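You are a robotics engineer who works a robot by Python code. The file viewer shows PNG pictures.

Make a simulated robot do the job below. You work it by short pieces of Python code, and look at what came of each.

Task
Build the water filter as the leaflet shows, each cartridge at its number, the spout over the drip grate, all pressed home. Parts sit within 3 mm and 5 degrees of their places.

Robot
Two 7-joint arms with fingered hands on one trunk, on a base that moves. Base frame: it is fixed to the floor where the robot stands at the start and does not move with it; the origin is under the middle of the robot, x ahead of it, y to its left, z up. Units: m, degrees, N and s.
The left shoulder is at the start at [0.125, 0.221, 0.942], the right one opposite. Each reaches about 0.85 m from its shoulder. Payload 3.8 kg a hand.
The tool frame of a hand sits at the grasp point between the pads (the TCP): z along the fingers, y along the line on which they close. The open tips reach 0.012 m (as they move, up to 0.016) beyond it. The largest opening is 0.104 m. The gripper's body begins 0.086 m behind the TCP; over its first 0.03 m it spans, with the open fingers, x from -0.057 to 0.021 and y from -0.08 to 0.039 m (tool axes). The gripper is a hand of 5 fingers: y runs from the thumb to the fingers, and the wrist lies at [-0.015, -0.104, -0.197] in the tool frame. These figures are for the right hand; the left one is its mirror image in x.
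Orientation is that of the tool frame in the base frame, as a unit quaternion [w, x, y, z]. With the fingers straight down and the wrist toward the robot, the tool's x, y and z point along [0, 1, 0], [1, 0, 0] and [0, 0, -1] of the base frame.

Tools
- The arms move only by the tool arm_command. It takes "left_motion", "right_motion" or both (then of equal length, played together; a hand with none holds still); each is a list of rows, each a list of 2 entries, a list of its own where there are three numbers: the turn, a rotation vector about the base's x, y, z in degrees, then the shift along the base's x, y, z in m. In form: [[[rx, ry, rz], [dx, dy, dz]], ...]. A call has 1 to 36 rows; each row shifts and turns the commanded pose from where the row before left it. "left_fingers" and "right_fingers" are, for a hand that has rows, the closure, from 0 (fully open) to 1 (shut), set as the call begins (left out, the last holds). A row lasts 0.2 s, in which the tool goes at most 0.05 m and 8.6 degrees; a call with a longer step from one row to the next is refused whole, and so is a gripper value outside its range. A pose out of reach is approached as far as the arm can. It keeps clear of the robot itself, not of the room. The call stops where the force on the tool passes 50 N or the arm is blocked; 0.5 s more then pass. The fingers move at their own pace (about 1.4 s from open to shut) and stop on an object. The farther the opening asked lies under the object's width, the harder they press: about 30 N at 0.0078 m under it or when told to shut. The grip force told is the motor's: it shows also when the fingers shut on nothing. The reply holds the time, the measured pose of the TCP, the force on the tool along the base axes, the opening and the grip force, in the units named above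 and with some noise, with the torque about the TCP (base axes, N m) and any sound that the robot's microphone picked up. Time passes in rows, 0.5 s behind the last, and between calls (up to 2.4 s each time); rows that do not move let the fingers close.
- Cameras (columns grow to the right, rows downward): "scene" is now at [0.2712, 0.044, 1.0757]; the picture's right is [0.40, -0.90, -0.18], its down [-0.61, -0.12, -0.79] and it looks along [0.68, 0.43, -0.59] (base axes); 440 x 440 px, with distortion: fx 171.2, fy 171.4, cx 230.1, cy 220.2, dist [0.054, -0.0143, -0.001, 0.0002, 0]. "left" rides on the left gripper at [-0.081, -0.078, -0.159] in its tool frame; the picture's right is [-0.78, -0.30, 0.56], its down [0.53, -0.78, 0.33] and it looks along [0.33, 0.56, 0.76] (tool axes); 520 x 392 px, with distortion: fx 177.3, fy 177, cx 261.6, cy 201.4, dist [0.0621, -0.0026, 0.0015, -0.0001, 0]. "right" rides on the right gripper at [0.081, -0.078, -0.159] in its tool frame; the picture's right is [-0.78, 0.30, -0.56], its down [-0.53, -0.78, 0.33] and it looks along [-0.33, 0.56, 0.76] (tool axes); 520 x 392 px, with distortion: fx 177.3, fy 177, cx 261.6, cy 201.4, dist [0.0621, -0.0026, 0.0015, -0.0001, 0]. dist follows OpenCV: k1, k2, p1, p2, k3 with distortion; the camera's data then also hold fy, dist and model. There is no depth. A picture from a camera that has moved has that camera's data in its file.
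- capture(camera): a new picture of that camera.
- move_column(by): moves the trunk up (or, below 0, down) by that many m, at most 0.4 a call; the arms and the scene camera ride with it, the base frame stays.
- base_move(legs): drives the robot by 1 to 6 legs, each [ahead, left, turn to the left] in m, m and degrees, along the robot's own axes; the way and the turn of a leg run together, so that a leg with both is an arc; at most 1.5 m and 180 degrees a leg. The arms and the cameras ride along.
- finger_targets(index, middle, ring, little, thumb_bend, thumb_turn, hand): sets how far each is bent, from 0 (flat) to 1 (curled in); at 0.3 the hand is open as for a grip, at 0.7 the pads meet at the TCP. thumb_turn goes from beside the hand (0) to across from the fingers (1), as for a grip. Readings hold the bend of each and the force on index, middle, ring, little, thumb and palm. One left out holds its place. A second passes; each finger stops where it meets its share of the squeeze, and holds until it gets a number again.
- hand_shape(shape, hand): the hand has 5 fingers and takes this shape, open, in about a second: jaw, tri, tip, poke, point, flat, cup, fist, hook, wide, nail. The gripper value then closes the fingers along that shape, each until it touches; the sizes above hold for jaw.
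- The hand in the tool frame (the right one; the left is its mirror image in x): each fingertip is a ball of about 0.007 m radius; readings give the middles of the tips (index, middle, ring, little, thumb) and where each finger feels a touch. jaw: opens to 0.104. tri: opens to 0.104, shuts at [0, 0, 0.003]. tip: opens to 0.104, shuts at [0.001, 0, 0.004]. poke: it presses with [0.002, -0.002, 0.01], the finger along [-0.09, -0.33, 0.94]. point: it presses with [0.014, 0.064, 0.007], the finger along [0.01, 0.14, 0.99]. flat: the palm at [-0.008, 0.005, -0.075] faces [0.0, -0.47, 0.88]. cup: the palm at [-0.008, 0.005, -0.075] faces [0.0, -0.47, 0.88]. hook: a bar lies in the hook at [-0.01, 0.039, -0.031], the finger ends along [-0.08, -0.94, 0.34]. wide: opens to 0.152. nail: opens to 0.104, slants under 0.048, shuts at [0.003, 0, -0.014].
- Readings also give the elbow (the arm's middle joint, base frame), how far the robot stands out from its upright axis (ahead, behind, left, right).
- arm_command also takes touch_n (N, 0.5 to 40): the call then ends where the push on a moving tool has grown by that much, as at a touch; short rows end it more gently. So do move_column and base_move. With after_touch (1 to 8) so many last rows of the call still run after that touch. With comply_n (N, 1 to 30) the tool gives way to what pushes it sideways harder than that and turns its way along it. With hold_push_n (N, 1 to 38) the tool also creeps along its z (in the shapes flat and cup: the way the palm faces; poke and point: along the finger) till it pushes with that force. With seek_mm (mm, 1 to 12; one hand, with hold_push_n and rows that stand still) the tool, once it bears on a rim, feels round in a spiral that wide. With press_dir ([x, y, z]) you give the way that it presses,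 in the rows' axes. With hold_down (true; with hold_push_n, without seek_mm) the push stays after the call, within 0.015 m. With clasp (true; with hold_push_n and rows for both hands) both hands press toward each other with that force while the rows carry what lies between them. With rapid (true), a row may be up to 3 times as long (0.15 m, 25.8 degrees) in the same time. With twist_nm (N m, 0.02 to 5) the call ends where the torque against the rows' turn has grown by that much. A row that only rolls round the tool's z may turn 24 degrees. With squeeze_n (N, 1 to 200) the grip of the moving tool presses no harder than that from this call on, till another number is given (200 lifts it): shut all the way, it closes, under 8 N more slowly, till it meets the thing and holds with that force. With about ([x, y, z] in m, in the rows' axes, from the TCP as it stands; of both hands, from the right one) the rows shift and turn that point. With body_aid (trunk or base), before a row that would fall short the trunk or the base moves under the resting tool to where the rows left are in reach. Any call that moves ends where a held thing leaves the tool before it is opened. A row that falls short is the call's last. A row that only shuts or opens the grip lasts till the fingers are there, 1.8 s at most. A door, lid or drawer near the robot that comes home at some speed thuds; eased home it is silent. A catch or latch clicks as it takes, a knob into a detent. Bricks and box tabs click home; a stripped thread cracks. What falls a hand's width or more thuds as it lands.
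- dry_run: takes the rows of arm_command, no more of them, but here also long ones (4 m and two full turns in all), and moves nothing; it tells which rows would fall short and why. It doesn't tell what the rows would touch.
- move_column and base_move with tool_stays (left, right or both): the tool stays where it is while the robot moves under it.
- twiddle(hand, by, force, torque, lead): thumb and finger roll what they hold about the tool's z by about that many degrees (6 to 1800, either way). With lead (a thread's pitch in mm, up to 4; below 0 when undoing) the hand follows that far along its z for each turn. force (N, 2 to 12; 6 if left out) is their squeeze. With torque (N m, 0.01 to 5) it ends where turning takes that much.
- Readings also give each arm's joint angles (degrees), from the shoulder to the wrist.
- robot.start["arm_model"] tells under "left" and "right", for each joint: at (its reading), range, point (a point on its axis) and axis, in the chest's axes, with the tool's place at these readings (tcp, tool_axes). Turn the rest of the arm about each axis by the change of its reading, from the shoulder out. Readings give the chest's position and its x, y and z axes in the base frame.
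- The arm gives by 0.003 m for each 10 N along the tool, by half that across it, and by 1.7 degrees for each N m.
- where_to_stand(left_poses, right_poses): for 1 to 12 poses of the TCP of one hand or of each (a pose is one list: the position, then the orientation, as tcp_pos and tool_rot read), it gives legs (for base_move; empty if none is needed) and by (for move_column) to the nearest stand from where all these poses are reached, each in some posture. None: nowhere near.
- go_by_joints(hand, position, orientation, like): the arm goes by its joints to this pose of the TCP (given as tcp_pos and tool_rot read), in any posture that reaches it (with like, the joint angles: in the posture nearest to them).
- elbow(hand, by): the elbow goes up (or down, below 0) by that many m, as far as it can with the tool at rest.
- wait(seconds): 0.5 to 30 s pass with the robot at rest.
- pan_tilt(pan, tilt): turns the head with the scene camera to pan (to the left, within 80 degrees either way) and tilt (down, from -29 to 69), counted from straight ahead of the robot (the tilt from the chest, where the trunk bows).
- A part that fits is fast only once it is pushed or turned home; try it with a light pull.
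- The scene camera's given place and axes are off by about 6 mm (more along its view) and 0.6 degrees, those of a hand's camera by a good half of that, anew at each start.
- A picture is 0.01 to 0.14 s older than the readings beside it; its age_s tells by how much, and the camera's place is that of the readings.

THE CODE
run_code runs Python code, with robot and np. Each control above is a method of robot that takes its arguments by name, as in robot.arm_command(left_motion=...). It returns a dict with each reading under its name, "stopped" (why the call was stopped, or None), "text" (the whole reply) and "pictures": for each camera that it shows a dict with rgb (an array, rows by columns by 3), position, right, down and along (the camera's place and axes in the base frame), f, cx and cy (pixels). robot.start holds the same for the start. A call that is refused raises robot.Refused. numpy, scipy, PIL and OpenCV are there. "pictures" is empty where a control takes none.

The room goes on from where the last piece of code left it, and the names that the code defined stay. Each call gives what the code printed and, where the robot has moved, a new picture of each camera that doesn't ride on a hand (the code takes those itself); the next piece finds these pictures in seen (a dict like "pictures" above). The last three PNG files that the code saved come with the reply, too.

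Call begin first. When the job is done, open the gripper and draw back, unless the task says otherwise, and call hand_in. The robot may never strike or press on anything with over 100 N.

Request:
begin()

```text
The code runs in /workdir/runs/start0.
time_s: 0.0
left_tcp_pos: [0.4362, 0.359, 1.0437]
left_tool_rot: [0.0, 0.707, 0.707, 0.0]
left_contact_force: [-0.4, 0.4, 0.5]
left_moment: [-0.02, 0.01, 0.01]
left_gripper_width: 0.1039
left_finger_force: 0.0
left_shape: jaw
left_bend: [0.3, 0.3, 0.3, 0.3, 0.3, 0.97]
left_finger forces: [0.1, 0.1, 0.1, 0.0, 0.0, 0.1]
left_fingertips: [[-0.0063, 0.0574, 0.0036], [0.0103, 0.059, 0.0043], [0.0276, 0.0605, 0.0003], [0.0427, 0.057, -0.0202], [0.0001, -0.0587, 0.0018]]
left_joint angles: [113.7, 77.7, -29.1, 112.5, 92.3, -115.2, 31.3]
left_elbow: [0.2023, 0.5024, 0.9665]
right_tcp_pos: [0.491, -0.0825, 1.0849]
right_tool_rot: [0.0, 0.707, 0.707, 0.0]
right_contact_force: [0.7, 0.3, 0.4]
right_moment: [-0.01, 0.03, 0.03]
right_gripper_width: 0.1035
right_finger_force: 0.0
right_shape: jaw
right_bend: [0.3, 0.3, 0.3, 0.3, 0.3, 0.97]
right_finger forces: [0.1, 0.0, 0.1, 0.0, 0.1, 0.0]
right_fingertips: [[0.0062, 0.0584, 0.0027], [-0.0105, 0.0587, 0.0035], [-0.0286, 0.0593, 0.0], [-0.043, 0.0566, -0.0189], [-0.0004, -0.059, 0.002]]
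right_joint angles: [143.0, 32.1, -61.2, 99.5, -93.2, 115.2, -115.1]
right_elbow: [0.3462, -0.3533, 1.0815]
trunk travel left (down, up): [-0.054, 0.402]
robot x, y, heading: [0.0006, -0.0027, -0.1]
stands out: [0.566, 0.316, 0.575, 0.43]
chest position: [0.0882, 0.0001, 0.9574]
chest axes: [[0.9131, 0.0, -0.4077], [0.0, 1.0, -0.0001], [0.4077, 0.0001, 0.9131]]
head pan, tilt: [26.3, 15.1]
at 0 s; pictures: scene
```

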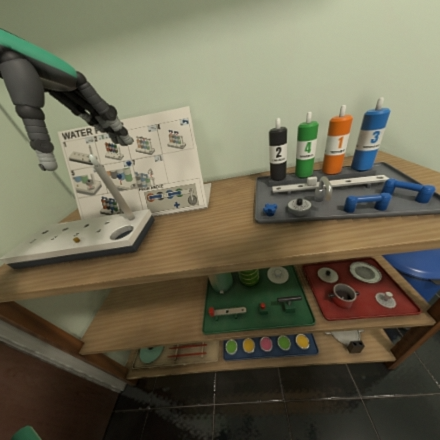

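```python
import numpy as np, cv2, json
from PIL import Image
print(robot.start.keys())
for k,v in robot.start.items():
    if k not in ('pictures','text'): print(k, v)
p=robot.start['pictures']['scene']
print({k:v for k,v in p.items() if k!='rgb'})
def save(rgb,name,scale=2,crop=None):
    a=np.asarray(rgb)
    if crop is not None:
        x0,y0,x1,y1=crop; a=a[y0:y1,x0:x1]
    a=cv2.resize(a,None,fx=scale,fy=scale,interpolation=cv2.INTER_CUBIC)
    Image.fromarray(a).save(name)
save(p['rgb'],'s.png',3)
L=robot.capture(camera='left'); R=robot.capture(camera='right')
print(L.keys())
save(L['pictures']['left']['rgb'],'l.png',2); save(R['pictures']['right']['rgb'],'r.png',2)
print({k:v for k,v in L['pictures']['left'].items() if k!='rgb'})
```

```text
dict_keys(['stopped', 'text', 'time_s', 'left_tcp_pos', 'left_tool_rot', 'left_contact_force', 'left_moment', 'left_gripper_width', 'left_finger_force', 'left_shape', 'left_bend', 'left_finger forces', 'left_fingertips', 'left_joint angles', 'left_elbow', 'right_tcp_pos', 'right_tool_rot', 'right_contact_force', 'right_moment', 'right_gripper_width', 'right_finger_force', 'right_shape', 'right_bend', 'right_finger forces', 'right_fingertips', 'right_joint angles', 'right_elbow', 'trunk travel left (down, up)', 'robot x, y, heading', 'stands out', 'chest position', 'chest axes', 'head pan, tilt', 'pictures', 'arm_model'])
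stopped None
time_s 0.0
left_tcp_pos [0.4362, 0.359, 1.0437]
left_tool_rot [0.0, 0.707, 0.707, 0.0]
left_contact_force [-0.4, 0.4, 0.5]
left_moment [-0.02, 0.01, 0.01]
left_gripper_width 0.1039
left_finger_force 0.0
left_shape jaw
left_bend [0.3, 0.3, 0.3, 0.3, 0.3, 0.97]
left_finger forces [0.1, 0.1, 0.1, 0.0, 0.0, 0.1]
left_fingertips [[-0.0063, 0.0574, 0.0036], [0.0103, 0.059, 0.0043], [0.0276, 0.0605, 0.0003], [0.0427, 0.057, -0.0202], [0.0001, -0.0587, 0.0018]]
left_joint angles [113.7, 77.7, -29.1, 112.5, 92.3, -115.2, 31.3]
left_elbow [0.2023, 0.5024, 0.9665]
right_tcp_pos [0.491, -0.0825, 1.0849]
right_tool_rot [0.0, 0.707, 0.707, 0.0]
right_contact_force [0.7, 0.3, 0.4]
right_moment [-0.01, 0.03, 0.03]
right_gripper_width 0.1035
right_finger_force 0.0
right_shape jaw
right_bend [0.3, 0.3, 0.3, 0.3, 0.3, 0.97]
right_finger forces [0.1, 0.0, 0.1, 0.0, 0.1, 0.0]
right_fingertips [[0.0062, 0.0584, 0.0027], [-0.0105, 0.0587, 0.0035], [-0.0286, 0.0593, 0.0], [-0.043, 0.0566, -0.0189], [-0.0004, -0.059, 0.002]]
right_joint angles [143.0, 32.1, -61.2, 99.5, -93.2, 115.2, -115.1]
right_elbow [0.3462, -0.3533, 1.0815]
trunk travel left (down, up) [-0.054, 0.402]
robot x, y, heading [0.0006, -0.0027, -0.1]
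stands out [0.566, 0.316, 0.575, 0.43]
chest position [0.0882, 0.0001, 0.9574]
chest axes [[0.9131, 0.0, -0.4077], [0.0, 1.0, -0.0001], [0.4077, 0.0001, 0.9131]]
head pan, tilt [26.3, 15.1]
arm_model {'left': {'at': [113.67, 77.7, -29.05, 112.53, 92.28, -115.17, 31.28], 'range': [[-66.0, 170.0], [-23.0, 147.0], [-147.0, 147.0], [2.0, 144.0], [-164.0, 164.0], [-115.0, 115.0], [-172.0, 172.0]], 'point': [[0.0396, 0.152, 0.0002], [0.0396, 0.221, 0.0002], [0.0567, 0.3066, 0.0077], [0.099, 0.5033, 0.0545], [0.1055, 0.4795, 0.1607], [0.106, 0.3746, 0.3576], [0.1541, 0.3746, 0.3309]], 'axis': [[0.0, -1.0, -0.0001], [-0.4017, -0.0001, 0.9158], [-0.1951, -0.977, -0.0857], [0.9772, -0.1862, -0.1016], [-0.0022, 0.4701, -0.8826], [-0.2509, -0.8547, -0.4546], [-0.8752, -0.0004, 0.4838]], 'slides': [False, False, False, False, False, False, False], 'tcp': [0.2818, 0.3597, 0.22], 'tool_axes': [[-0.0004, 1.0, 0.0003], [0.9131, 0.0002, 0.4078], [0.4078, 0.0004, -0.9131]]}, 'right': {'at': [142.96, 32.11, -61.21, 99.45, -93.15, 115.16, -115.1], 'range': [[-66.0, 170.0], [-23.0, 147.0], [-147.0, 147.0], [2.0, 144.0], [-164.0, 164.0], [-115.0, 115.0], [-172.0, 172.0]], 'point': [[0.0396, -0.1522, 0.0001], [0.0396, -0.2212, 0.0001], [0.0843, -0.2677, 0.0594], [0.1854, -0.3544, 0.2172], [0.1803, -0.2803, 0.297], [0.1387, -0.0975, 0.4179], [0.1868, -0.0975, 0.3912]], 'axis': [[0.0, -1.0, -0.0001], [0.7985, 0.0001, -0.602], [0.51, -0.5315, 0.6763], [-0.8539, -0.4079, 0.3233], [-0.1864, 0.8195, 0.5419], [-0.4383, 0.4242, -0.7924], [0.8751, 0.0002, -0.4839]], 'slides': [False, False, False, False, False, False, False], 'tcp': [0.3145, -0.0825, 0.2803], 'tool_axes': [[-0.0001, 1.0, 0.0002], [0.9131, 0.0, 0.4077], [0.4077, 0.0002, -0.9131]]}}
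{'position': array([0.2712, 0.044 , 1.0757]), 'right': array([ 0.4043, -0.8967, -0.1804]), 'down': array([-0.6072, -0.1156, -0.7861]), 'along': array([ 0.684 ,  0.4274, -0.5912]), 'f': 171.2, 'cx': 230.1, 'cy': 220.2, 'fy': 171.4, 'dist': array([ 0.054 , -0.0143, -0.001 ,  0.0002,  0.    ]), 'model': 'radial', 'age_s': 0.028}
dict_keys(['stopped', 'text', 'taken', 'pictures'])
{'position': array([0.3566, 0.2798, 1.2016]), 'right': array([-0.2938, -0.7757, -0.5586]), 'down': array([-0.7772,  0.534 , -0.3327]), 'along': array([ 0.5564,  0.3364, -0.7598]), 'f': 177.3, 'cx': 261.6, 'cy': 201.4, 'fy': 177.0, 'dist': array([ 0.0621, -0.0026,  0.0015, -0.0001,  0.    ]), 'model': 'radial', 'age_s': 0.04}
at 0 s; pictures: s.png, l.png, r.png
```

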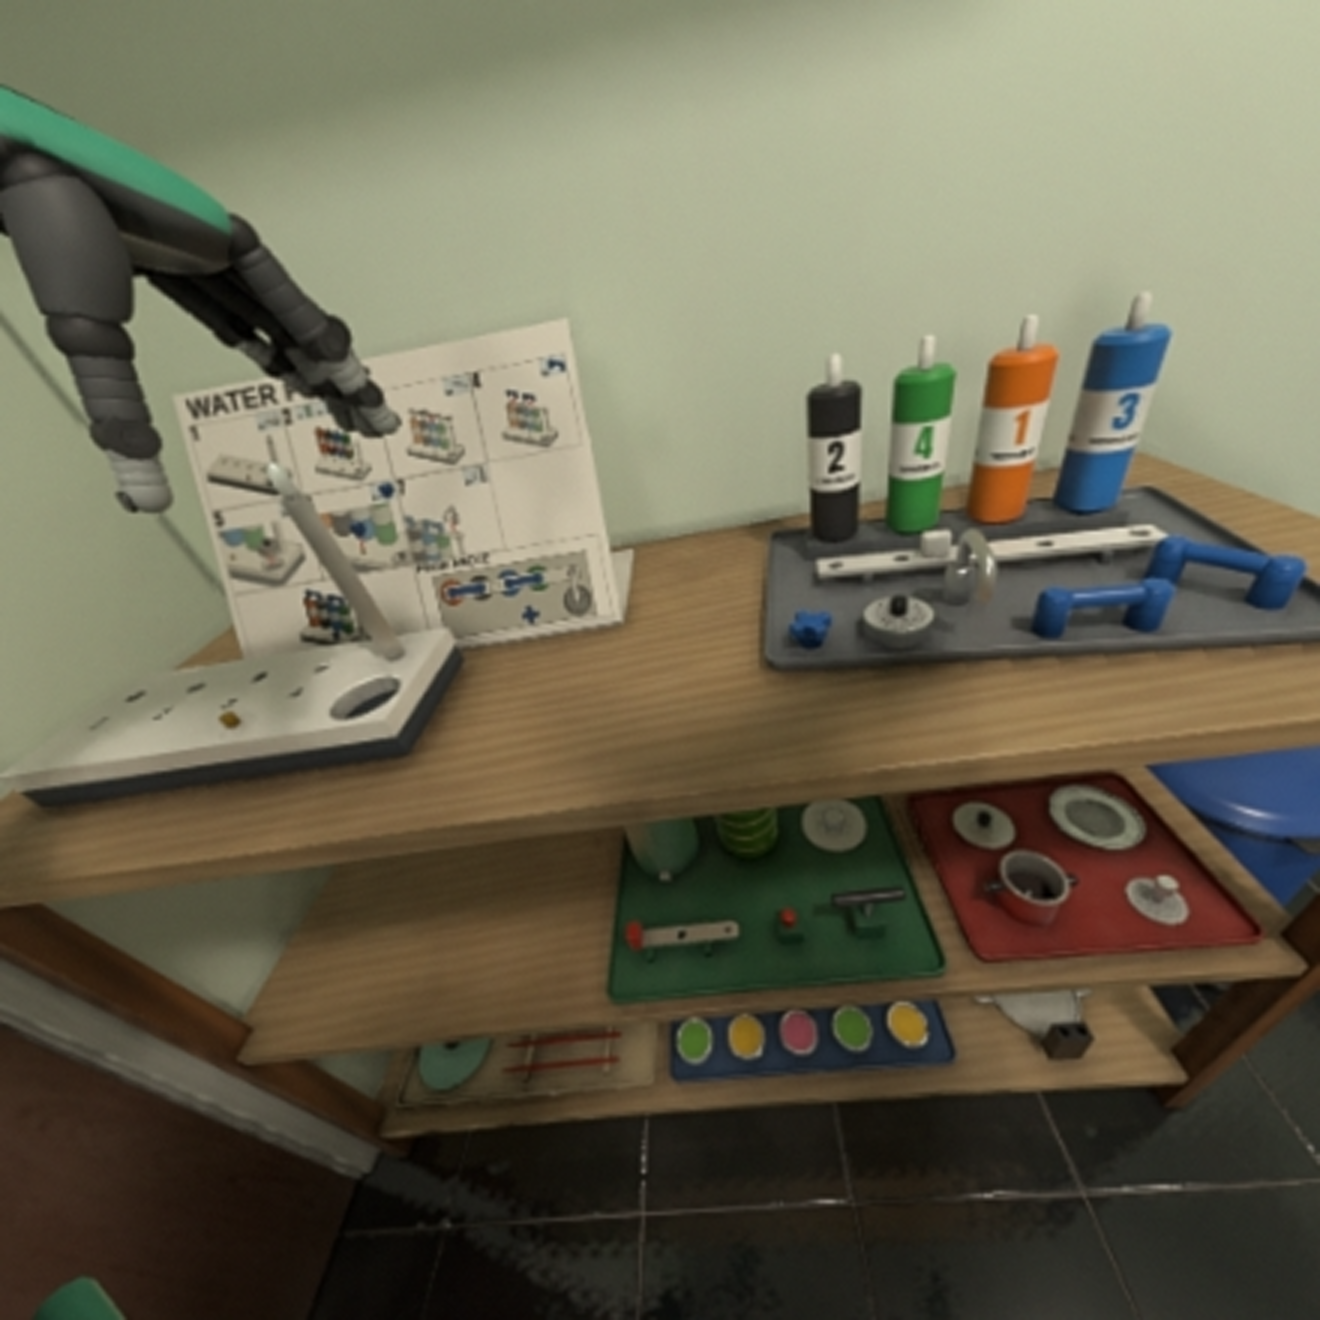

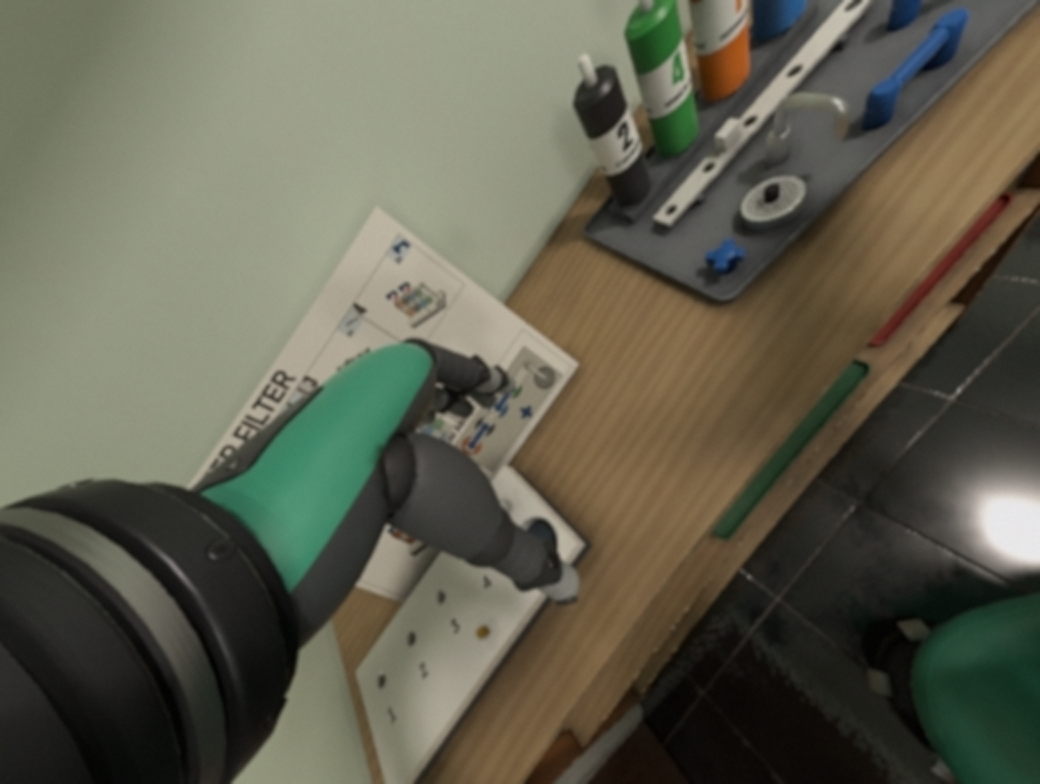

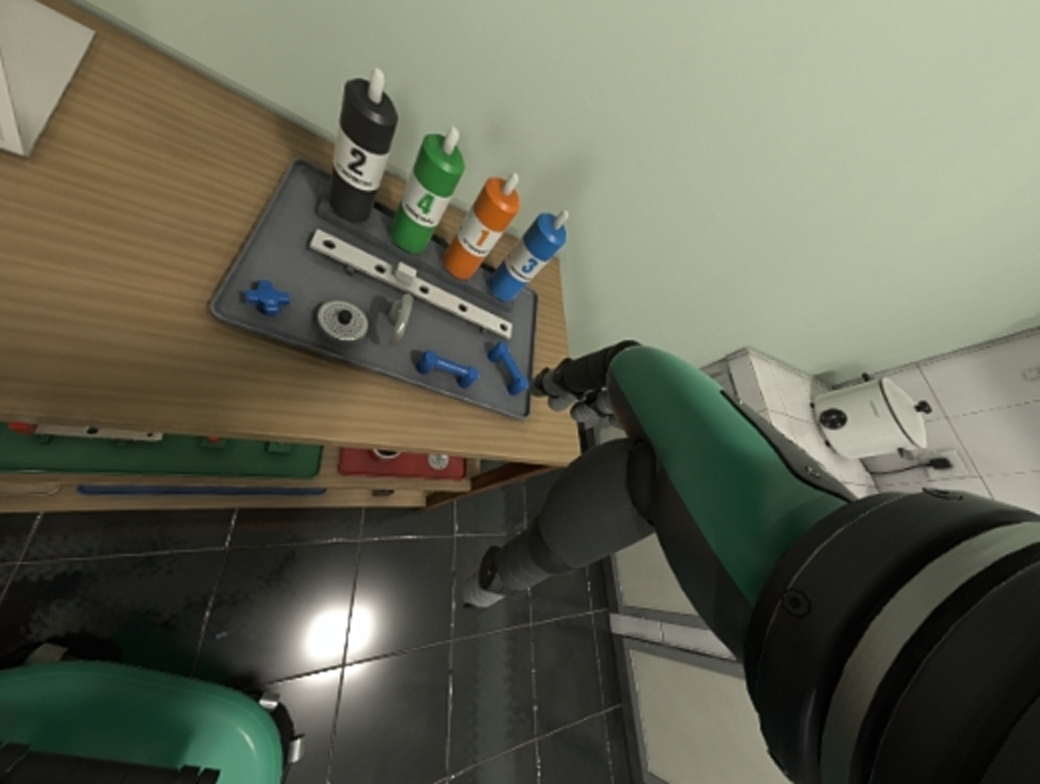

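```python
from scipy.spatial.transform import Rotation as Rot
from scipy.optimize import least_squares
np.set_printoptions(precision=4,suppress=True,linewidth=160)
def K(p): return np.array([[p['f'],0,p['cx']],[0,p.get('fy',p['f']),p['cy']],[0,0,1.]])
def Rc(p): return np.array([p['right'],p['down'],p['along']],float).T
def ray(p,u,v):
    n=cv2.undistortPointsIter(np.array([[[u,v]]],float),K(p),np.array(p['dist'],float),None,None,(3,100,1e-9))[0,0]
    d=Rc(p)@np.array([n[0],n[1],1.]); return np.array(p['position'],float),d/np.linalg.norm(d)
def proj(p,X):
    X=np.atleast_2d(np.array(X,float)); Xc=(X-np.array(p['position']))@Rc(p)
    uv,_=cv2.projectPoints(Xc,np.zeros(3),np.zeros(3),K(p),np.array(p['dist'],float)); return uv[:,0,:]
def onz(p,u,v,z):
    o,d=ray(p,u,v); return o+d*(z-o[2])/d[2]
def tri(obs):
    A=np.zeros((3,3));b=np.zeros(3)
    for p,u,v in obs:
        o,d=ray(p,u,v); M=np.eye(3)-np.outer(d,d); A+=M; b+=M@o
    X=np.linalg.solve(A,b)
    err=[np.round(proj(p,X)[0]-[u,v],1).tolist() for p,u,v in obs]
    return X,err
S0=robot.start['pictures']['scene'];L0=L['pictures']['left'];R0=R['pictures']['right']
def t(name,*obs): 
    X,e=tri(obs); print(name,X,e); return X
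t('tip2',(S0,835/3,355/3),(L0,584/2,58/2),(R0,378/2,71/2))
t('tip4',(S0,928/3,337/3),(R0,454/2,129/2))
t('tip1',(S0,1031/3,316/3),(R0,515/2,175/2))
t('tip3',(S0,1143/3,294/3),(R0,565/2,212/2))
t('knob',(S0,811/3,622/3),(L0,726/2,254/2),(R0,266/2,296/2))
t('grate knob',(S0,899/3,599/3),(L0,771/2,191/2),(R0,345/2,317/2))
t('tray corner',(S0,768/3,665/3),(L0,728/2,303/2),(R0,210/2,312/2))
t('leaf TR',(S0,568/3,320/3),(L0,378/2,207/2))
t('leaf BR',(S0,620/3,623/3),(L0,579/2,364/2))
t('brass',(S0,230/3,718/3),(L0,483/2,632/2))
t('hole1',(S0,136/3,696/3),(L0,382/2,681/2))
t('hole2',(S0,196/3,688/3),(L0,411/2,638/2))
t('hole3',(S0,261/3,677/3),(L0,441/2,597/2))
print(R0['position'],R0['along'])
```

```text
tip2 [0.8421 0.1669 0.9855] [[-0.0, -0.5], [0.4, 1.2], [0.4, -0.3]]
tip4 [0.8672 0.089  0.9833] [[0.2, 0.0], [-0.2, -0.2]]
tip1 [0.8905 0.0094 0.9831] [[0.6, 0.0], [-0.3, -0.5]]
tip3 [ 0.9143 -0.0697  0.9825] [[1.0, -0.1], [-0.4, -0.6]]
knob [0.6493 0.1488 0.8125] [[-0.4, -0.2], [1.0, 0.8], [1.0, -0.7]]
grate knob [0.6798 0.0799 0.8196] [[-0.1, 0.8], [2.0, 0.0], [0.2, -2.0]]
tray corner [0.607  0.1764 0.7926] [[-0.2, -0.2], [0.3, 0.4], [0.5, -0.1]]
leaf TR [0.8016 0.4264 1.0548] [[0.2, -0.5], [0.2, 0.8]]
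leaf BR [0.6576 0.3609 0.7868] [[0.6, -0.7], [0.1, 1.1]]
brass [0.3939 0.5823 0.8405] [[1.1, -0.5], [-0.1, 1.3]]
hole1 [0.393  0.7595 0.8326] [[1.4, -0.5], [-0.3, 1.6]]
hole2 [0.4211 0.7064 0.8296] [[1.6, -0.6], [-0.3, 1.9]]
hole3 [0.4492 0.6462 0.8299] [[0.8, -0.4], [-0.1, 1.0]]
[ 0.4118 -0.0012  1.2443] [ 0.554  -0.334  -0.7626]
at 0 s; pictures: none, as the robot has not moved
```

```python
for uv in [(10,880),(400,830),(700,785),(1000,750),(1310,715)]:
    print('front',onz(S0,uv[0]/3,uv[1]/3,0.785))
for uv in [(640,545),(800,517),(1140,457),(1310,512),(180,665),(20,795)]:
    print('back',onz(S0,uv[0]/3,uv[1]/3,0.785))
for uv in [(30,797),(405,755),(462,660)]:
    print('base',onz(S0,uv[0]/3,uv[1]/3,0.785))
for uv in [(385,1135),(1180,1105)]:
    print('foot',onz(S0,uv[0]/3,uv[1]/3,0.0))
r=robot.pan_tilt(pan=70,tilt=25); a=robot.capture(camera='scene')['pictures']['scene']; save(a['rgb'],'a.png',2)
r=robot.pan_tilt(pan=-40,tilt=25); b=robot.capture(camera='scene')['pictures']['scene']; save(b['rgb'],'b.png',2)
r=robot.pan_tilt(pan=20,tilt=55); print(r['text'])
```

```text
front [0.2396 0.6864 0.785 ]
front [0.3738 0.39   0.785 ]
front [0.4732 0.1858 0.785 ]
front [0.5573 0.001  0.785 ]
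front [ 0.6307 -0.1602  0.785 ]
back [0.842  0.4395 0.785 ]
back [0.9338 0.2342 0.785 ]
back [ 1.094 -0.143  0.785]
back [ 0.9271 -0.2414  0.785 ]
back [0.47   0.9222 0.785 ]
back [0.2859 0.8249 0.785 ]
base [0.2884 0.8078 0.785 ]
base [0.4328 0.4547 0.785 ]
base [0.5594 0.5118 0.785 ]
foot [0.1931 0.8034 0.    ]
foot [ 0.6923 -0.3265  0.    ]
time_s: 5.5
left_tcp_pos: [0.4362, 0.359, 1.0437]
left_tool_rot: [0.0, 0.707, 0.707, 0.0]
left_contact_force: [-0.2, 0.2, 1.0]
left_moment: [-0.01, 0.01, 0.0]
left_gripper_width: 0.1039
left_finger_force: 0.0
left_shape: jaw
left_bend: [0.3, 0.3, 0.3, 0.3, 0.3, 0.97]
left_finger forces: [0.0, 0.0, 0.1, 0.0, 0.1, 0.1]
left_fingertips: [[-0.0063, 0.0574, 0.0036], [0.0103, 0.059, 0.0043], [0.0276, 0.0605, 0.0003], [0.0427, 0.057, -0.0202], [0.0001, -0.0587, 0.0018]]
left_joint angles: [113.7, 77.7, -29.1, 112.5, 92.3, -115.2, 31.3]
left_elbow: [0.2023, 0.5024, 0.9665]
right_tcp_pos: [0.491, -0.0825, 1.0849]
right_tool_rot: [0.0, 0.707, 0.707, 0.0]
right_contact_force: [0.6, 0.9, -0.2]
right_moment: [0.04, -0.06, 0.0]
right_gripper_width: 0.1035
right_finger_force: 0.1
right_shape: jaw
right_bend: [0.3, 0.3, 0.3, 0.3, 0.3, 0.97]
right_finger forces: [0.0, 0.1, 0.1, 0.0, 0.0, 0.0]
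right_fingertips: [[0.0062, 0.0584, 0.0027], [-0.0105, 0.0587, 0.0035], [-0.0286, 0.0593, 0.0], [-0.043, 0.0566, -0.0189], [-0.0004, -0.059, 0.002]]
right_joint angles: [143.0, 32.1, -61.2, 99.5, -93.2, 115.2, -115.1]
right_elbow: [0.3462, -0.3533, 1.0815]
trunk travel left (down, up): [-0.054, 0.402]
robot x, y, heading: [0.0006, -0.0027, -0.1]
stands out: [0.566, 0.316, 0.575, 0.43]
chest position: [0.0882, 0.0001, 0.9574]
chest axes: [[0.9131, 0.0, -0.4077], [0.0, 1.0, -0.0001], [0.4077, 0.0001, 0.9131]]
head pan, tilt: [20.1, 55.0]
at 5 s; pictures: scene, a.png, b.png
```

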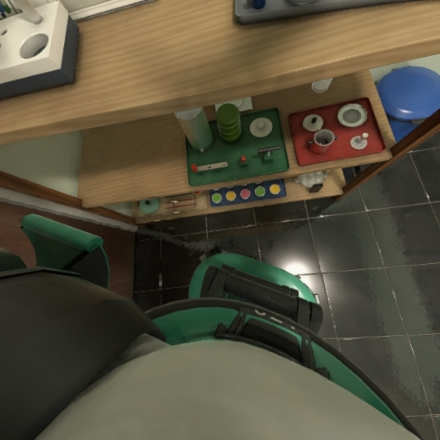

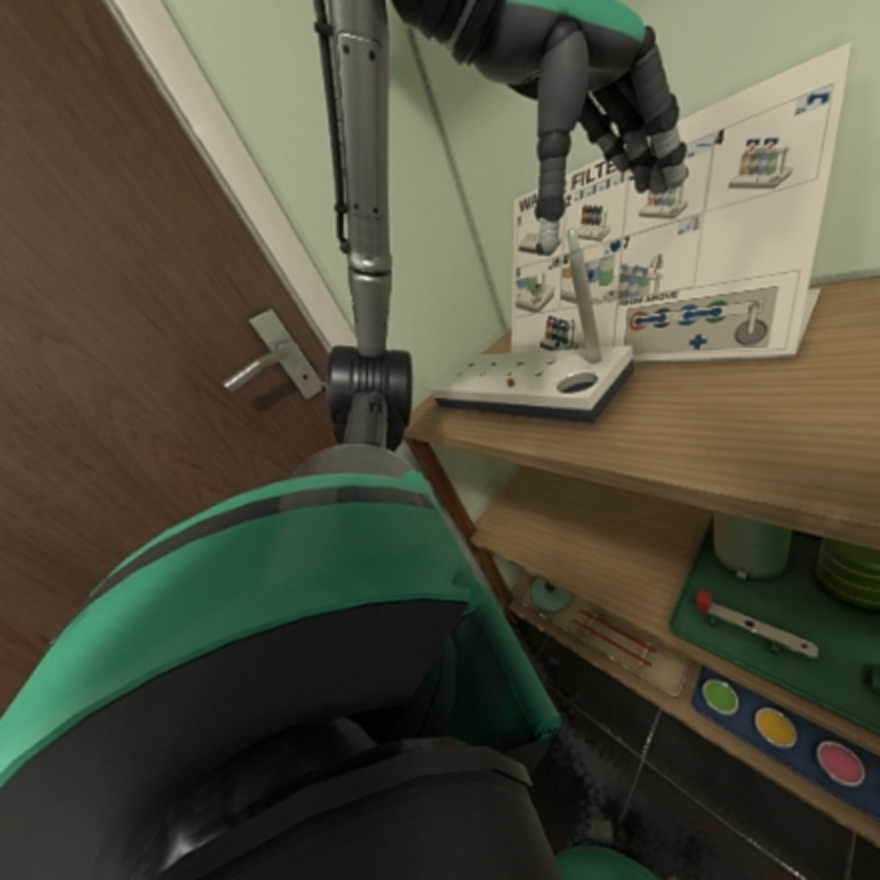

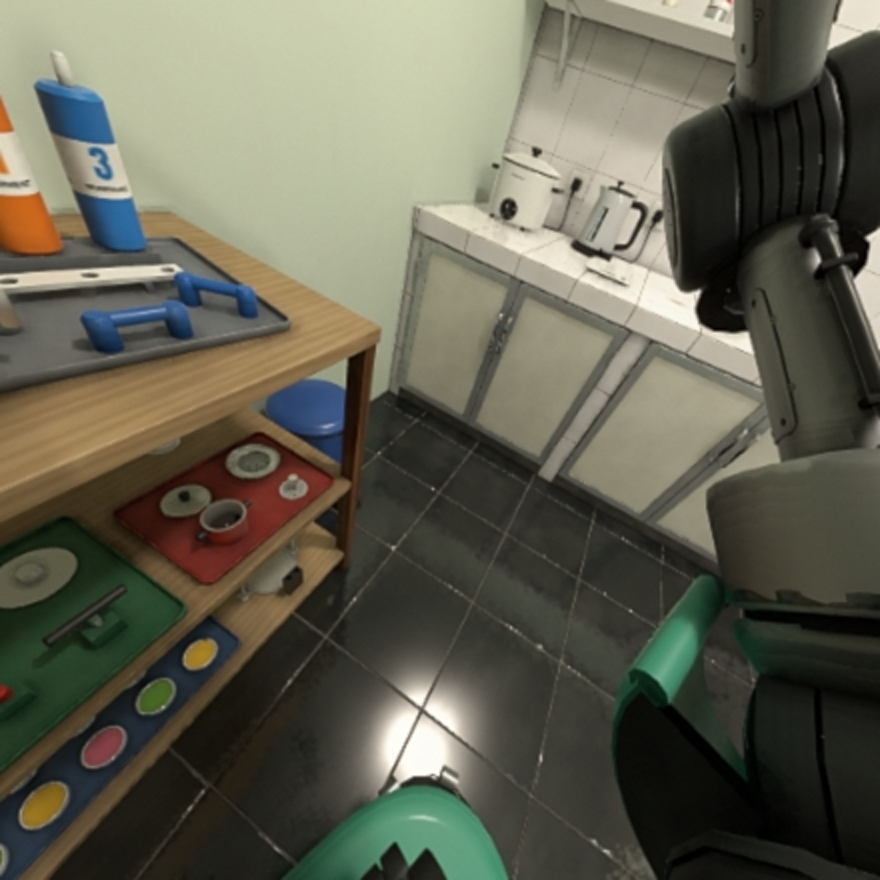

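```python
TH=np.radians(24.8); U=np.array([np.cos(TH),np.sin(TH),0]); V=np.array([-np.sin(TH),np.cos(TH),0]); Z=np.array([0,0,1.])
RS=np.array([U,V,Z]).T
def sf(X): return np.array(X)@RS
def wf(X): return RS@np.array(X,float)
for uv in [(362,1185),(310,1310),(375,1160)]:
    print('door',sf(onz(S0,uv[0]/3,uv[1]/3,0.0)))
c=seen['scene']
for uv in [(133,300),(136,240)]:
    print('door',sf(onz(c,uv[0],uv[1],0.0)))
for uv in [(230,252),(200,275),(300,280)]:
    print('robot base',(onz(c,uv[0],uv[1],0.25)))
print(sf(onz(a,410/2,437/2,0.785)), sf(onz(b,380/2,330/2,0.785)), sf(onz(b,170/2,212/2,0.785)))
print(sf(tri([(S0,272/3,465/3),(a,572/2,231/2)])[0]))
```

```text
door [0.4535 0.6578 0.    ]
door [0.3278 0.6703 0.    ]
door [0.482  0.6505 0.    ]
door [0.0576 0.6773 0.    ]
door [0.4138 0.6676 0.    ]
robot base [0.2164 0.1377 0.25  ]
robot base [0.0793 0.2343 0.25  ]
robot base [ 0.2014 -0.171   0.25  ]
[0.4788 0.5419 0.785 ] [ 0.4951 -0.5984  0.785 ] [ 0.9611 -0.6081  0.785 ]
[0.6596 0.2424 1.012 ]
at 5 s; pictures: none, as the robot has not moved
```

```python
def brief(r,hands=('left','right')):
    print('t',r.get('time_s'),'stopped:',r.get('stopped'),'base',r.get('robot x, y, heading'),'trunk',r.get('trunk travel left (down, up)'),'out',r.get('stands out'))
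    for h in hands:
        print(' ',h,'S',sf(r[h+'_tcp_pos']),'F',sf(r[h+'_contact_force']).round(1),'w',r[h+'_gripper_width'],'g',r[h+'_finger_force'],'elb',sf(r[h+'_elbow']).round(3),'q',r[h+'_joint angles'])
r=robot.move_column(by=0.15); brief(r); print(r['chest position'],r['chest axes'])
r=robot.base_move(legs=[[0,0,24.9]]); brief(r); print(r['text'])
r=robot.pan_tilt(pan=15,tilt=25)
```

```text
t 7.9 stopped: None base [0.0005, -0.0027, -0.1] trunk [-0.204, 0.252] out [0.567, 0.316, 0.562, 0.428]
  left S [0.5467 0.144  1.1917] F [-1.3  0.2  0.3] w 0.1039 g 0.1 elb [0.368 0.367 1.123] q [83.8, 67.6, -19.9, 108.5, 78.5, -113.5, 27.1]
  right S [ 0.4091 -0.2826  1.2331] F [-0.1 -0.3  0.9] w 0.1035 g 0.0 elb [ 0.115 -0.444  1.244] q [123.6, 31.9, -66.3, 94.5, -100.0, 107.3, -121.3]
[0.0173, 0.0004, 1.1325] [[0.9863, 0.0, -0.1651], [0.0, 1.0, -0.0001], [0.1651, 0.0001, 0.9863]]
t 9.7 stopped: None base [-0.0017, 0.002, 24.8] trunk [-0.205, 0.251] out [0.567, 0.363, 0.562, 0.428]
  left S [0.4366 0.3592 1.1935] F [-0.8 -0.2 -0.3] w 0.1039 g 0.1 elb [0.182 0.486 1.118] q [84.0, 67.5, -20.0, 108.4, 78.5, -113.6, 27.2]
  right S [ 0.4901 -0.0849  1.2349] F [-0.3 -0.4 -0.3] w 0.1035 g 0.0 elb [ 0.291 -0.351  1.246] q [123.8, 31.7, -66.3, 94.3, -100.0, 107.4, -121.3]
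time_s: 9.7
left_tcp_pos: [0.2457, 0.5092, 1.1935]
left_tool_rot: [0.0, 0.539, 0.842, -0.002]
left_contact_force: [-0.7, -0.5, -0.3]
left_moment: [0.03, 0.0, 0.02]
left_gripper_width: 0.1039
left_finger_force: 0.1
left_shape: jaw
left_bend: [0.3, 0.3, 0.3, 0.3, 0.3, 0.97]
left_finger forces: [0.0, 0.0, 0.0, 0.0, 0.1, 0.0]
left_fingertips: [[-0.0063, 0.0574, 0.0036], [0.0103, 0.059, 0.0043], [0.0276, 0.0605, 0.0003], [0.0427, 0.057, -0.0202], [0.0001, -0.0587, 0.0018]]
left_joint angles: [84.0, 67.5, -20.0, 108.4, 78.5, -113.6, 27.2]
left_elbow: [-0.0383, 0.5173, 1.1178]
right_tcp_pos: [0.4805, 0.1285, 1.2349]
right_tool_rot: [0.001, 0.539, 0.843, 0.001]
right_contact_force: [-0.1, -0.5, -0.3]
right_moment: [-0.01, 0.02, -0.01]
right_gripper_width: 0.1035
right_finger_force: 0.0
right_shape: jaw
right_bend: [0.3, 0.3, 0.3, 0.3, 0.3, 0.97]
right_finger forces: [0.0, 0.0, 0.0, 0.0, 0.0, 0.0]
right_fingertips: [[0.0062, 0.0584, 0.0027], [-0.0105, 0.0587, 0.0035], [-0.0286, 0.0593, 0.0], [-0.043, 0.0566, -0.0189], [-0.0004, -0.059, 0.002]]
right_joint angles: [123.8, 31.7, -66.3, 94.3, -100.0, 107.4, -121.3]
right_elbow: [0.4113, -0.1963, 1.2461]
trunk travel left (down, up): [-0.205, 0.251]
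robot x, y, heading: [-0.0017, 0.002, 24.8]
stands out: [0.567, 0.363, 0.562, 0.428]
chest position: [0.017, 0.0069, 1.1314]
chest axes: [[0.8955, 0.4131, -0.1654], [-0.4188, 0.9081, 0.0005], [0.1504, 0.0689, 0.9862]]
head pan, tilt: [20.1, 55.0]
at 11 s; pictures: scene
```

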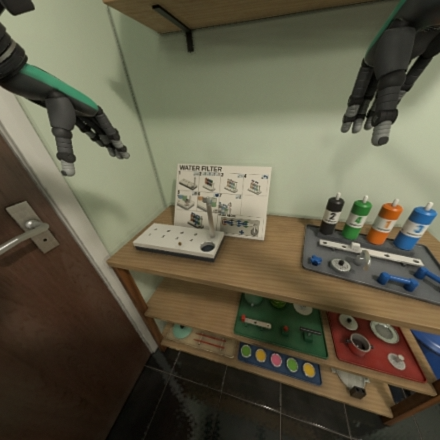

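```python
S1=seen['scene']; save(S1['rgb'],'s.png',3)
def onplane(p,u,v,n,d):
    o,dd=ray(p,u,v); n=np.array(n,float); return o+dd*(d-o@n)/(dd@n)
print('wall shelf at wall',sf(onplane(S1,160,33,U,0.95)),sf(onplane(S1,260,15,U,0.95)),'bracket',sf(onplane(S1,191,50,U,0.95)))
print('corner',sf(onplane(S1,140,110,U,0.95)),sf(onplane(S1,168,200,U,0.95)))
print('handle',sf(tri([(S1,36,232),(a,280/2,352/2)])[0]),tri([(S1,36,232),(a,280/2,352/2)])[1])
print('door',sf(onz(S1,150,355,0)),sf(onz(S1,112,425,0)))
AM=robot.start['arm_model']
def fk(hand,q,chest_p,chest_ax,pts=False):
    m=AM[hand]; R=np.eye(3); tvec=np.zeros(3); P=[]
    for i in range(7):
        p=np.array(m['point'][i]); ax=np.array(m['axis'][i]); ax=ax/np.linalg.norm(ax)
        Ri=Rot.from_rotvec(ax*np.radians(q[i]-m['at'][i])).as_matrix()
        P.append(R@p+tvec)
        tvec=tvec+R@(p-Ri@p); R=R@Ri
    C=np.array(chest_ax).T; cp=np.array(chest_p)
    pos=cp+C@(R@np.array(m['tcp'])+tvec); Rt=C@R@np.array(m['tool_axes']).T
    if pts: return pos,Rt,np.array([cp+C@x for x in P])
    return pos,Rt
def q2R(q): return Rot.from_quat([q[1],q[2],q[3],q[0]]).as_matrix()
def R2q(R): x,y,z,w=Rot.from_matrix(R).as_quat(); return [float(w),float(x),float(y),float(z)]
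for h in ('left','right'):
    pos,Rt,P=fk(h,r[h+'_joint angles'],r['chest position'],r['chest axes'],True)
    print(pos-np.array(r[h+'_tcp_pos']),np.degrees(Rot.from_matrix(Rt@q2R(r[h+'_tool_rot']).T).as_rotvec()),P[3]-r[h+'_elbow'])
    print((P-pos)@Rt)
```

```text
wall shelf at wall [0.95   0.4694 1.4689] [0.95   0.1285 1.4737] bracket [0.95   0.363  1.4201]
corner [0.95   0.6391 1.2554] [0.95   0.6282 0.8167]
handle [0.3874 0.5999 1.0172] [[0.6, -0.5], [-0.3, 0.4]]
door [0.4491 0.664  0.    ] [0.1661 0.668  0.    ]
[-0.0004 -0.0009 -0.    ] [ 0.0437 -0.1679 -0.0003] [-0.0004 -0.001  -0.0002]
[[-0.2072 -0.3784  0.0692]
 [-0.1383 -0.3784  0.069 ]
 [-0.0573 -0.346   0.0777]
 [ 0.1276 -0.254   0.0737]
 [ 0.1084 -0.1956 -0.0164]
 [ 0.015  -0.1044 -0.1973]
 [ 0.015  -0.0714 -0.1533]]
[-0.0002  0.001  -0.0008] [-0.0675  0.0716 -0.0259] [ 0.0007 -0.0014 -0.0021]
[[-0.0688 -0.4331  0.1089]
 [-0.1378 -0.4332  0.109 ]
 [-0.1839 -0.3653  0.0784]
 [-0.2686 -0.1988 -0.0096]
 [-0.1968 -0.1526 -0.0775]
 [-0.015  -0.1044 -0.1973]
 [-0.015  -0.0714 -0.1533]]
at 11 s; pictures: s.png
```

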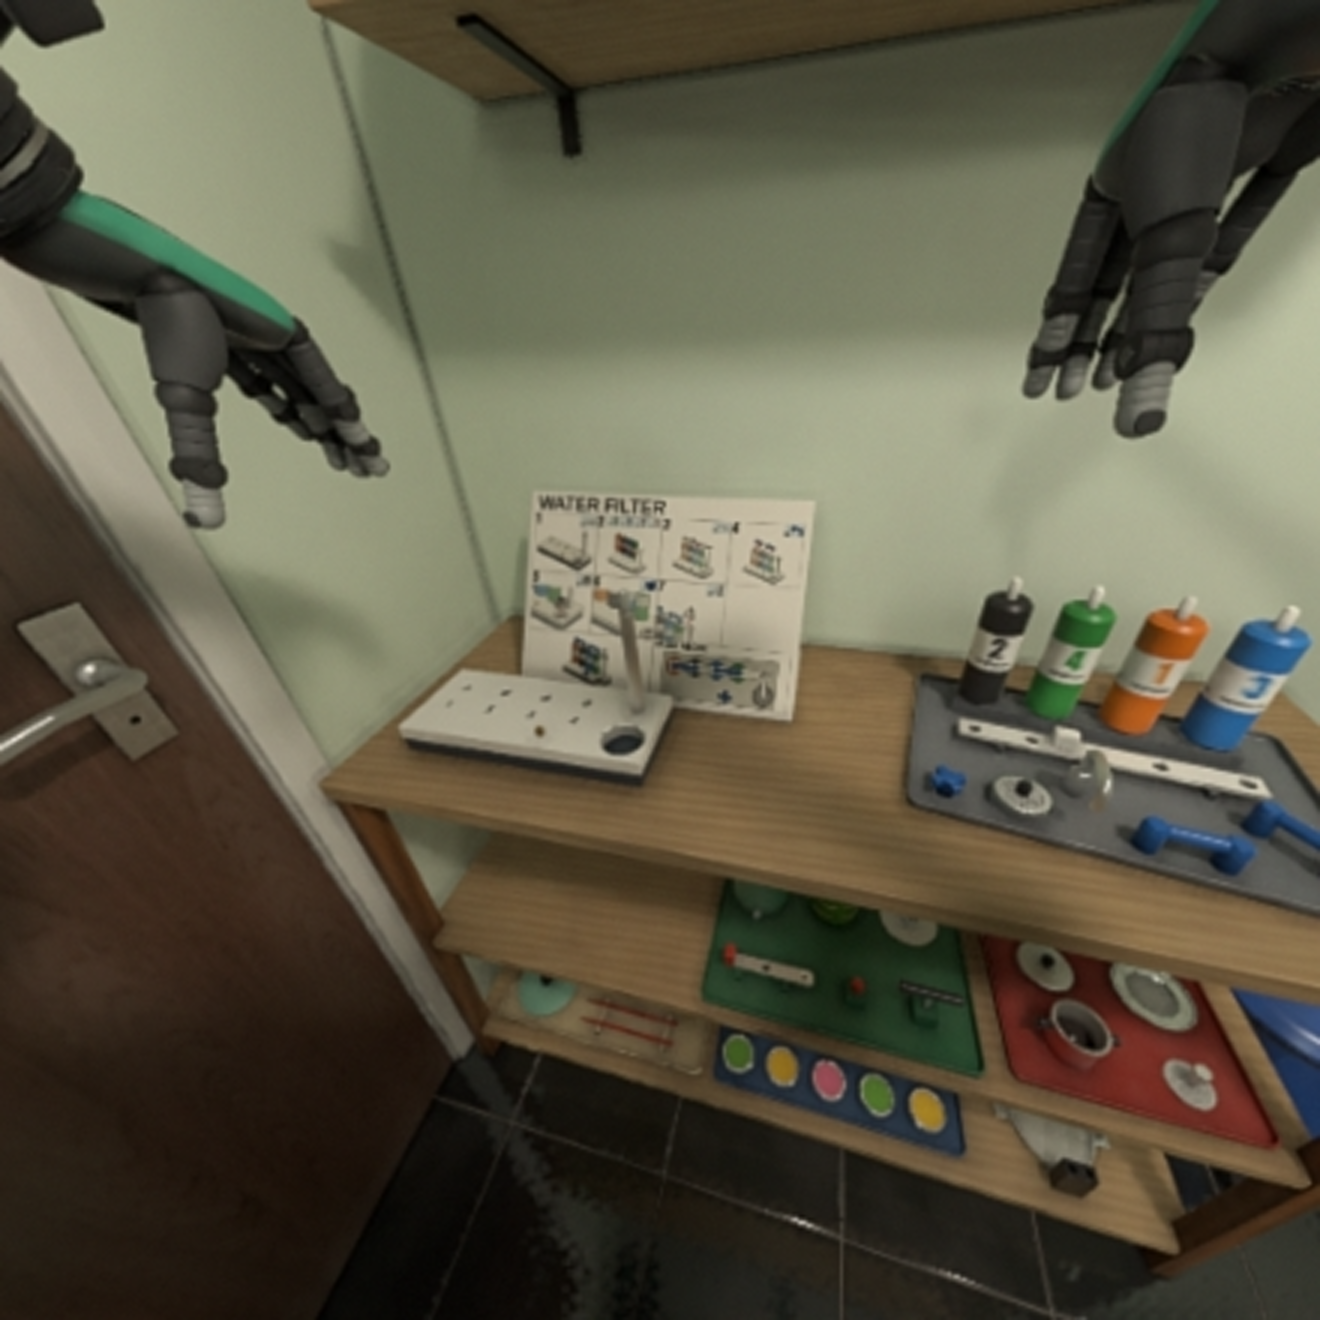

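```python
def ts(name,*obs):
    X,e=tri(obs); print(name,sf(X),e); return sf(X)
TL=ts('TL',(S1,532/3,492/3),(S0,174/3,394/3),(a,515/2,199/2))
TR=ts('TR',(S1,816/3,501/3),(S0,568/3,320/3),(a,850/2,44/2),(L0,378/2,207/2))
BR=ts('BR',(S1,793/3,719/3),(S0,620/3,623/3),(a,797/2,355/2),(L0,579/2,364/2))
ts('post',(S1,624/3,594/3),(S0,272/3,465/3),(a,572/2,231/2))
ts('h1',(S1,467/3,688/3),(S0,136/3,696/3),(L0,382/2,681/2))
ts('h2',(S1,506/3,693/3),(S0,196/3,688/3),(L0,411/2,638/2))
ts('h3',(S1,546/3,698/3),(S0,261/3,677/3),(L0,441/2,597/2))
ts('h4',(S1,586/3,703/3),(S0,320/3,668/3))
lib='''
import numpy as np, cv2
from scipy.spatial.transform import Rotation as Rot
'''
ST={}
def upd(r):
    if 'right_tcp_pos' in r: ST.update(r)
    return r
def state():
    return upd(robot.wait(seconds=0.5))
def pose(h):
    return sf(ST[h+'_tcp_pos']), RS.T@q2R(ST[h+'_tool_rot'])
def nrm(x): x=np.array(x,float); return x/np.linalg.norm(x)
def frame(z,y):
    z=nrm(z); y=np.array(y,float); y=nrm(y-z*(y@z)); return np.array([np.cross(y,z),y,z]).T
def Rz(d): return Rot.from_euler('z',d,degrees=True).as_matrix()
def Ry(d): return Rot.from_euler('y',d,degrees=True).as_matrix()
def Rx(d): return Rot.from_euler('x',d,degrees=True).as_matrix()
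DOWN=frame([0,0,-1],[1,0,0])
CAMP={'left':np.array([-0.081,-0.078,-0.159]),'right':np.array([0.081,-0.078,-0.159])}
def fkS(h,q,chest=None):
    cp,ca=chest if chest else (ST['chest position'],ST['chest axes'])
    pos,Rt,P=fk(h,q,cp,ca,True); return sf(pos),RS.T@Rt,sf(P)
def ik(h,p,R,q0,chest=None,w=0.002):
    lim=np.array(AM[h]['range']); q0=np.clip(np.array(q0,float),lim[:,0]+1.01,lim[:,1]-1.01)
    def f(q):
        pp,RR,P=fkS(h,q,chest)
        return np.r_[(pp-p)*100,Rot.from_matrix(RR@R.T).as_rotvec()*30,(q-q0)*w]
    s=least_squares(f,q0,bounds=(lim[:,0]+1,lim[:,1]-1),max_nfev=60)
    e=f(s.x); return s.x,np.linalg.norm(e[:3])/100,np.degrees(np.linalg.norm(e[3:6])/30)
def room(X):
    X=np.atleast_2d(X); u,v,z=X.T
    def box(lo,hi): 
        d=np.maximum(np.maximum(np.array(lo)-X,X-np.array(hi)),0); return np.linalg.norm(d,axis=1)
    return {'wall':(0.635-v).min(),'handle':box([0.24,0.575,0.99],[0.41,0.7,1.05]).min(),'back':(0.95-u).min(),'wshelf':box([0.68,-0.7,1.41],[1,0.5,1.55]).min(),'table':box([0.49,-0.62,0],[1,0.62,0.79]).min()}
def clear(h,q,chest=None):
    p,R,P=fkS(h,q,chest); out={}
    segs=[(P[1],P[3],0.075),(P[3],P[5],0.06),(P[5],p+R@np.array([0,-0.02,-0.11]),0.055),(p+R@CAMP[h],p+R@CAMP[h],0.035)]
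    for a_,b_,rad in segs:
        for k,d in room(np.linspace(a_,b_,8)).items(): out[k]=round(min(out.get(k,9),d-rad),3)
    return out
upd(r)
print(clear('left',ST['left_joint angles']),clear('right',ST['right_joint angles']))
print(pose('left'),pose('right'))
```

```text
TL [0.8695 0.4621 1.0566] [[0.4, -0.4], [0.0, 1.6], [-0.1, -0.8]]
TR [0.8974 0.0502 1.0535] [[-0.8, -1.3], [0.0, 0.2], [2.2, -1.4], [2.4, 1.6]]
BR [0.7463 0.049  0.7873] [[-0.9, -0.8], [1.4, -0.7], [-0.7, 0.5], [1.1, 0.5]]
post [0.6562 0.2407 1.0122] [[0.3, -0.3], [0.1, 1.3], [-0.1, -0.8]]
h1 [0.6699 0.5166 0.8337] [[-0.6, -1.5], [2.0, 0.1], [1.9, 1.3]]
h2 [0.6726 0.456  0.8315] [[-0.8, -1.5], [2.3, -0.2], [2.1, 1.5]]
h3 [0.6744 0.3928 0.8304] [[-0.7, -1.4], [1.5, 0.2], [1.8, 0.7]]
h4 [0.6542 0.3161 0.8427] [[0.1, -0.2], [-0.1, 0.3]]
{'wall': np.float64(0.074), 'handle': np.float64(0.052), 'back': np.float64(0.479), 'wshelf': np.float64(0.229), 'table': np.float64(0.376)} {'wall': np.float64(0.603), 'handle': np.float64(0.637), 'back': np.float64(0.425), 'wshelf': np.float64(0.165), 'table': np.float64(0.42)}
(array([0.4368, 0.3594, 1.1936]), array([[ 0.0009,  1.    , -0.0034],
       [ 1.    , -0.0009, -0.0022],
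       [-0.0022, -0.0034, -1.    ]])) (array([ 0.4897, -0.0847,  1.2351]), array([[-0.0002,  1.    ,  0.0028],
       [ 1.    ,  0.0002, -0.0006],
       [-0.0006,  0.0028, -1.    ]]))
at 11 s; pictures: none, as the robot has not moved
```

```python
for q in ([0,10,0,20,0,0,0],[0,10,0,90,0,0,0],[-20,10,0,130,0,0,0],[-20,10,0,130,90,0,0],[-20,10,0,130,90,-40,0],[10,15,-30,120,90,-30,0],[10,15,30,120,90,-30,0]):
    p,Rr,P=fkS('left',q); print(q,p.round(3),'z',Rr[:,2].round(2),'y',Rr[:,1].round(2),'elb',P[3].round(3),'wr',P[5].round(3))
p,Rr,P=fkS('left',ST['left_joint angles']); print(P)
```

```text
[0, 10, 0, 20, 0, 0, 0] [0.077 0.35  0.291] z [-0.44  0.17 -0.88] y [ 0.9   0.05 -0.44] elb [0.039 0.271 0.836] wr [0.071 0.327 0.513]
[0, 10, 0, 90, 0, 0, 0] [0.569 0.267 0.68 ] z [ 0.69  0.1  -0.72] y [ 0.72 -0.14  0.68] elb [0.039 0.271 0.836] wr [0.358 0.276 0.754]
[-20, 10, 0, 130, 0, 0, 0] [0.489 0.203 0.89 ] z [ 0.89 -0.01 -0.45] y [ 0.44 -0.17  0.88] elb [-0.058  0.272  0.86 ] wr [0.268 0.238 0.888]
[-20, 10, 0, 130, 90, 0, 0] [0.478 0.177 0.936] z [ 0.73 -0.68  0.05] y [0.66 0.72 0.23] elb [-0.058  0.272  0.86 ] wr [0.268 0.238 0.888]
[-20, 10, 0, 130, 90, -40, 0] [0.394 0.054 0.903] z [ 0.14 -0.98 -0.11] y [0.97 0.11 0.2 ] elb [-0.058  0.272  0.86 ] wr [0.268 0.238 0.888]
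[10, 15, -30, 120, 90, -30, 0] [ 0.396 -0.111  0.983] z [-0.17 -0.98 -0.06] y [ 0.88 -0.18  0.44] elb [0.086 0.282 0.839] wr [0.344 0.101 0.937]
[10, 15, 30, 120, 90, -30, 0] [0.536 0.343 1.106] z [ 0.75 -0.66  0.03] y [0.49 0.59 0.64] elb [0.086 0.311 0.847] wr [0.343 0.419 1.022]
[[0.0575 0.1517 1.125 ]
 [0.0577 0.2207 1.125 ]
 [0.0901 0.3016 1.1161]
 [0.1822 0.4864 1.1197]
 [0.2407 0.4674 1.2097]
 [0.3318 0.3744 1.3909]
 [0.3648 0.3742 1.3469]]
at 11 s; pictures: none, as the robot has not moved
```

```python
def mkrows(p0,R0,p1,R1,step=0.04,ang=7.0,nmin=1):
    rv=Rot.from_matrix(R1@R0.T).as_rotvec(degrees=True); d=np.array(p1,float)-p0
    n=max(nmin,int(np.ceil(max(np.linalg.norm(d)/step,np.linalg.norm(rv)/ang))))
    return [[(wf(rv)/n).tolist(),(wf(d)/n).tolist()] for _ in range(n)]
ZERO=[[0,0,0],[0,0,0]]
def predict(h,p1,R1,n=5,verbose=True):
    p0,R0=pose(h); q=np.array(ST[h+'_joint angles']); rv=Rot.from_matrix(R1@R0.T).as_rotvec(); worst={}; me=0
    for i in range(1,n+1):
        q,ep,er=ik(h,p0+(np.array(p1)-p0)*i/n,Rot.from_rotvec(rv*i/n).as_matrix()@R0,q); me=max(me,ep+er*0.003)
        for k,d in clear(h,q).items(): worst[k]=float(min(worst.get(k,9),d))
    if verbose: print('pred',h,q.round(0),'err',round(me,4),worst)
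    return q,me,worst
def move(h,p1=None,R1=None,step=0.04,ang=7.0,fingers=None,quiet=False,nmin=1,tail=0,**kw):
    p0,R0=pose(h)
    p1=p0 if p1 is None else np.array(p1,float); R1=R0 if R1 is None else R1
    rows=mkrows(p0,R0,p1,R1,step,ang,nmin)+[ZERO]*tail
    while rows:
        args={h+'_motion':rows[:36]}; rows=rows[36:]
        if fingers is not None: args[h+'_fingers']=fingers
        r=upd(robot.arm_command(**args,**kw))
        if r['stopped']: break
    p,R=pose(h)
    if not quiet or r['stopped']:
        print(h,'at',p,'err mm',((p-p1)*1000).round(1),'deg',round(np.degrees(Rot.from_matrix(R@R1.T).magnitude()),1),'F',sf(r[h+'_contact_force']).round(1),'w',r[h+'_gripper_width'],'g',r[h+'_finger_force'],'q',r[h+'_joint angles'],'| stop:',r['stopped'])
    extra=[l for l in r['text'].split('\n') if not any(l.startswith(x) for x in ('time_s','left_','right_','trunk tr','robot x','stands out','chest ','head pan'))]
    if extra: print('  >>',' / '.join(extra))
    return r
def dry(h,p1,R1):
    p0,R0=pose(h); r=robot.dry_run(**{h+'_motion':mkrows(p0,R0,p1,R1,0.05,8.5)[:36]}); print(r['text']); return r
def cl(h): return {k:float(v) for k,v in clear(h,ST[h+'_joint angles']).items()}
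predict('left',[0.40,0.28,1.08],DOWN)
move('left',[0.40,0.30,1.10],DOWN); print(cl('left'))
r=upd(robot.move_column(by=0.17,tool_stays='both')); brief(r); print(cl('left'),cl('right'))
```

```text
pred left [ 58.  86. -15. 135.  85. -90.  46.] err 0.0 {'wall': 0.048, 'handle': 0.052, 'back': 0.485, 'wshelf': 0.244, 'table': 0.36}
left at [0.4011 0.3011 1.1019] err mm [1.1 1.1 1.9] deg 0.2 F [-0.1 -0.2 -0.1] w 0.1039 g 0.1 q [73.0, 89.6, -26.5, 131.6, 89.8, -90.1, 41.8] | stop: None
  >> left joints allow a turn about the tool's z of: [120.0, -30.0]
{'wall': 0.047, 'handle': 0.116, 'back': 0.517, 'wshelf': 0.306, 'table': 0.381}
t 15.8 stopped: None base [-0.0017, 0.002, 24.7] trunk [-0.375, 0.081] out [0.566, 0.363, 0.583, 0.455]
  left S [0.3982 0.3008 1.1008] F [-0.5  0.1 -0.2] w 0.1039 g 0.1 elb [0.031 0.513 1.317] q [47.9, 94.0, -48.7, 135.1, 63.0, -60.5, 50.3]
  right S [ 0.4901 -0.0834  1.2336] F [-0.7  0.6 -0.2] w 0.1035 g 0.0 elb [ 0.25  -0.388  1.347] q [100.3, 40.2, -79.0, 108.7, -112.2, 89.6, -113.5]
{'wall': 0.047, 'handle': 0.253, 'back': 0.518, 'wshelf': 0.307, 'table': 0.381} {'wall': 0.603, 'handle': 0.637, 'back': 0.426, 'wshelf': 0.166, 'table': 0.499}
at 16 s; pictures: scene
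```

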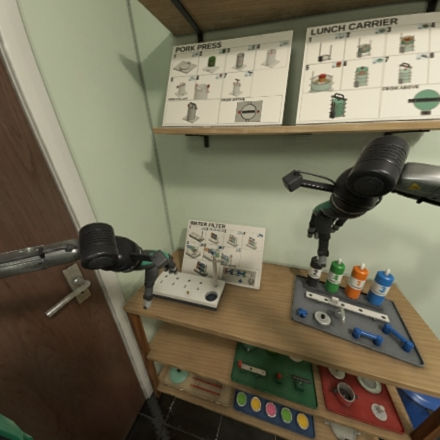

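```python
r=upd(robot.elbow(hand='left',by=-0.25)); brief(r,['left']); print(cl('left'))
r=upd(robot.elbow(hand='right',by=-0.15)); brief(r,['right']); print(cl('right'))
print(sf(r['chest position']),r['chest axes'])
```

```text
t 18.9 stopped: None base [-0.0017, 0.002, 24.7] trunk [-0.361, 0.095] out [0.566, 0.363, 0.582, 0.454]
  left S [0.3977 0.3003 1.1015] F [-1.5 -0.1 -1.4] w 0.1039 g 0.1 elb [0.032 0.513 1.286] q [121.5, 93.7, -118.0, 135.3, 63.8, -65.8, 47.2]
{'wall': 0.047, 'handle': 0.237, 'back': 0.518, 'wshelf': 0.307, 'table': 0.381}
t 20.4 stopped: None base [-0.0017, 0.002, 24.7] trunk [-0.361, 0.095] out [0.566, 0.363, 0.582, 0.387]
  right S [ 0.4911 -0.0839  1.2356] F [ 0.5  1.  -0.4] w 0.1037 g 0.0 elb [ 0.281 -0.317  1.206] q [69.3, 22.4, -39.5, 108.0, -140.4, 114.9, -131.6]
{'wall': 0.604, 'handle': 0.639, 'back': 0.426, 'wshelf': 0.166, 'table': 0.392}
[-0.0236 -0.0009  1.2914] [[0.9083, 0.4176, -0.025], [-0.4178, 0.9085, 0.0], [0.0227, 0.0105, 0.9997]]
at 20 s; pictures: scene
```

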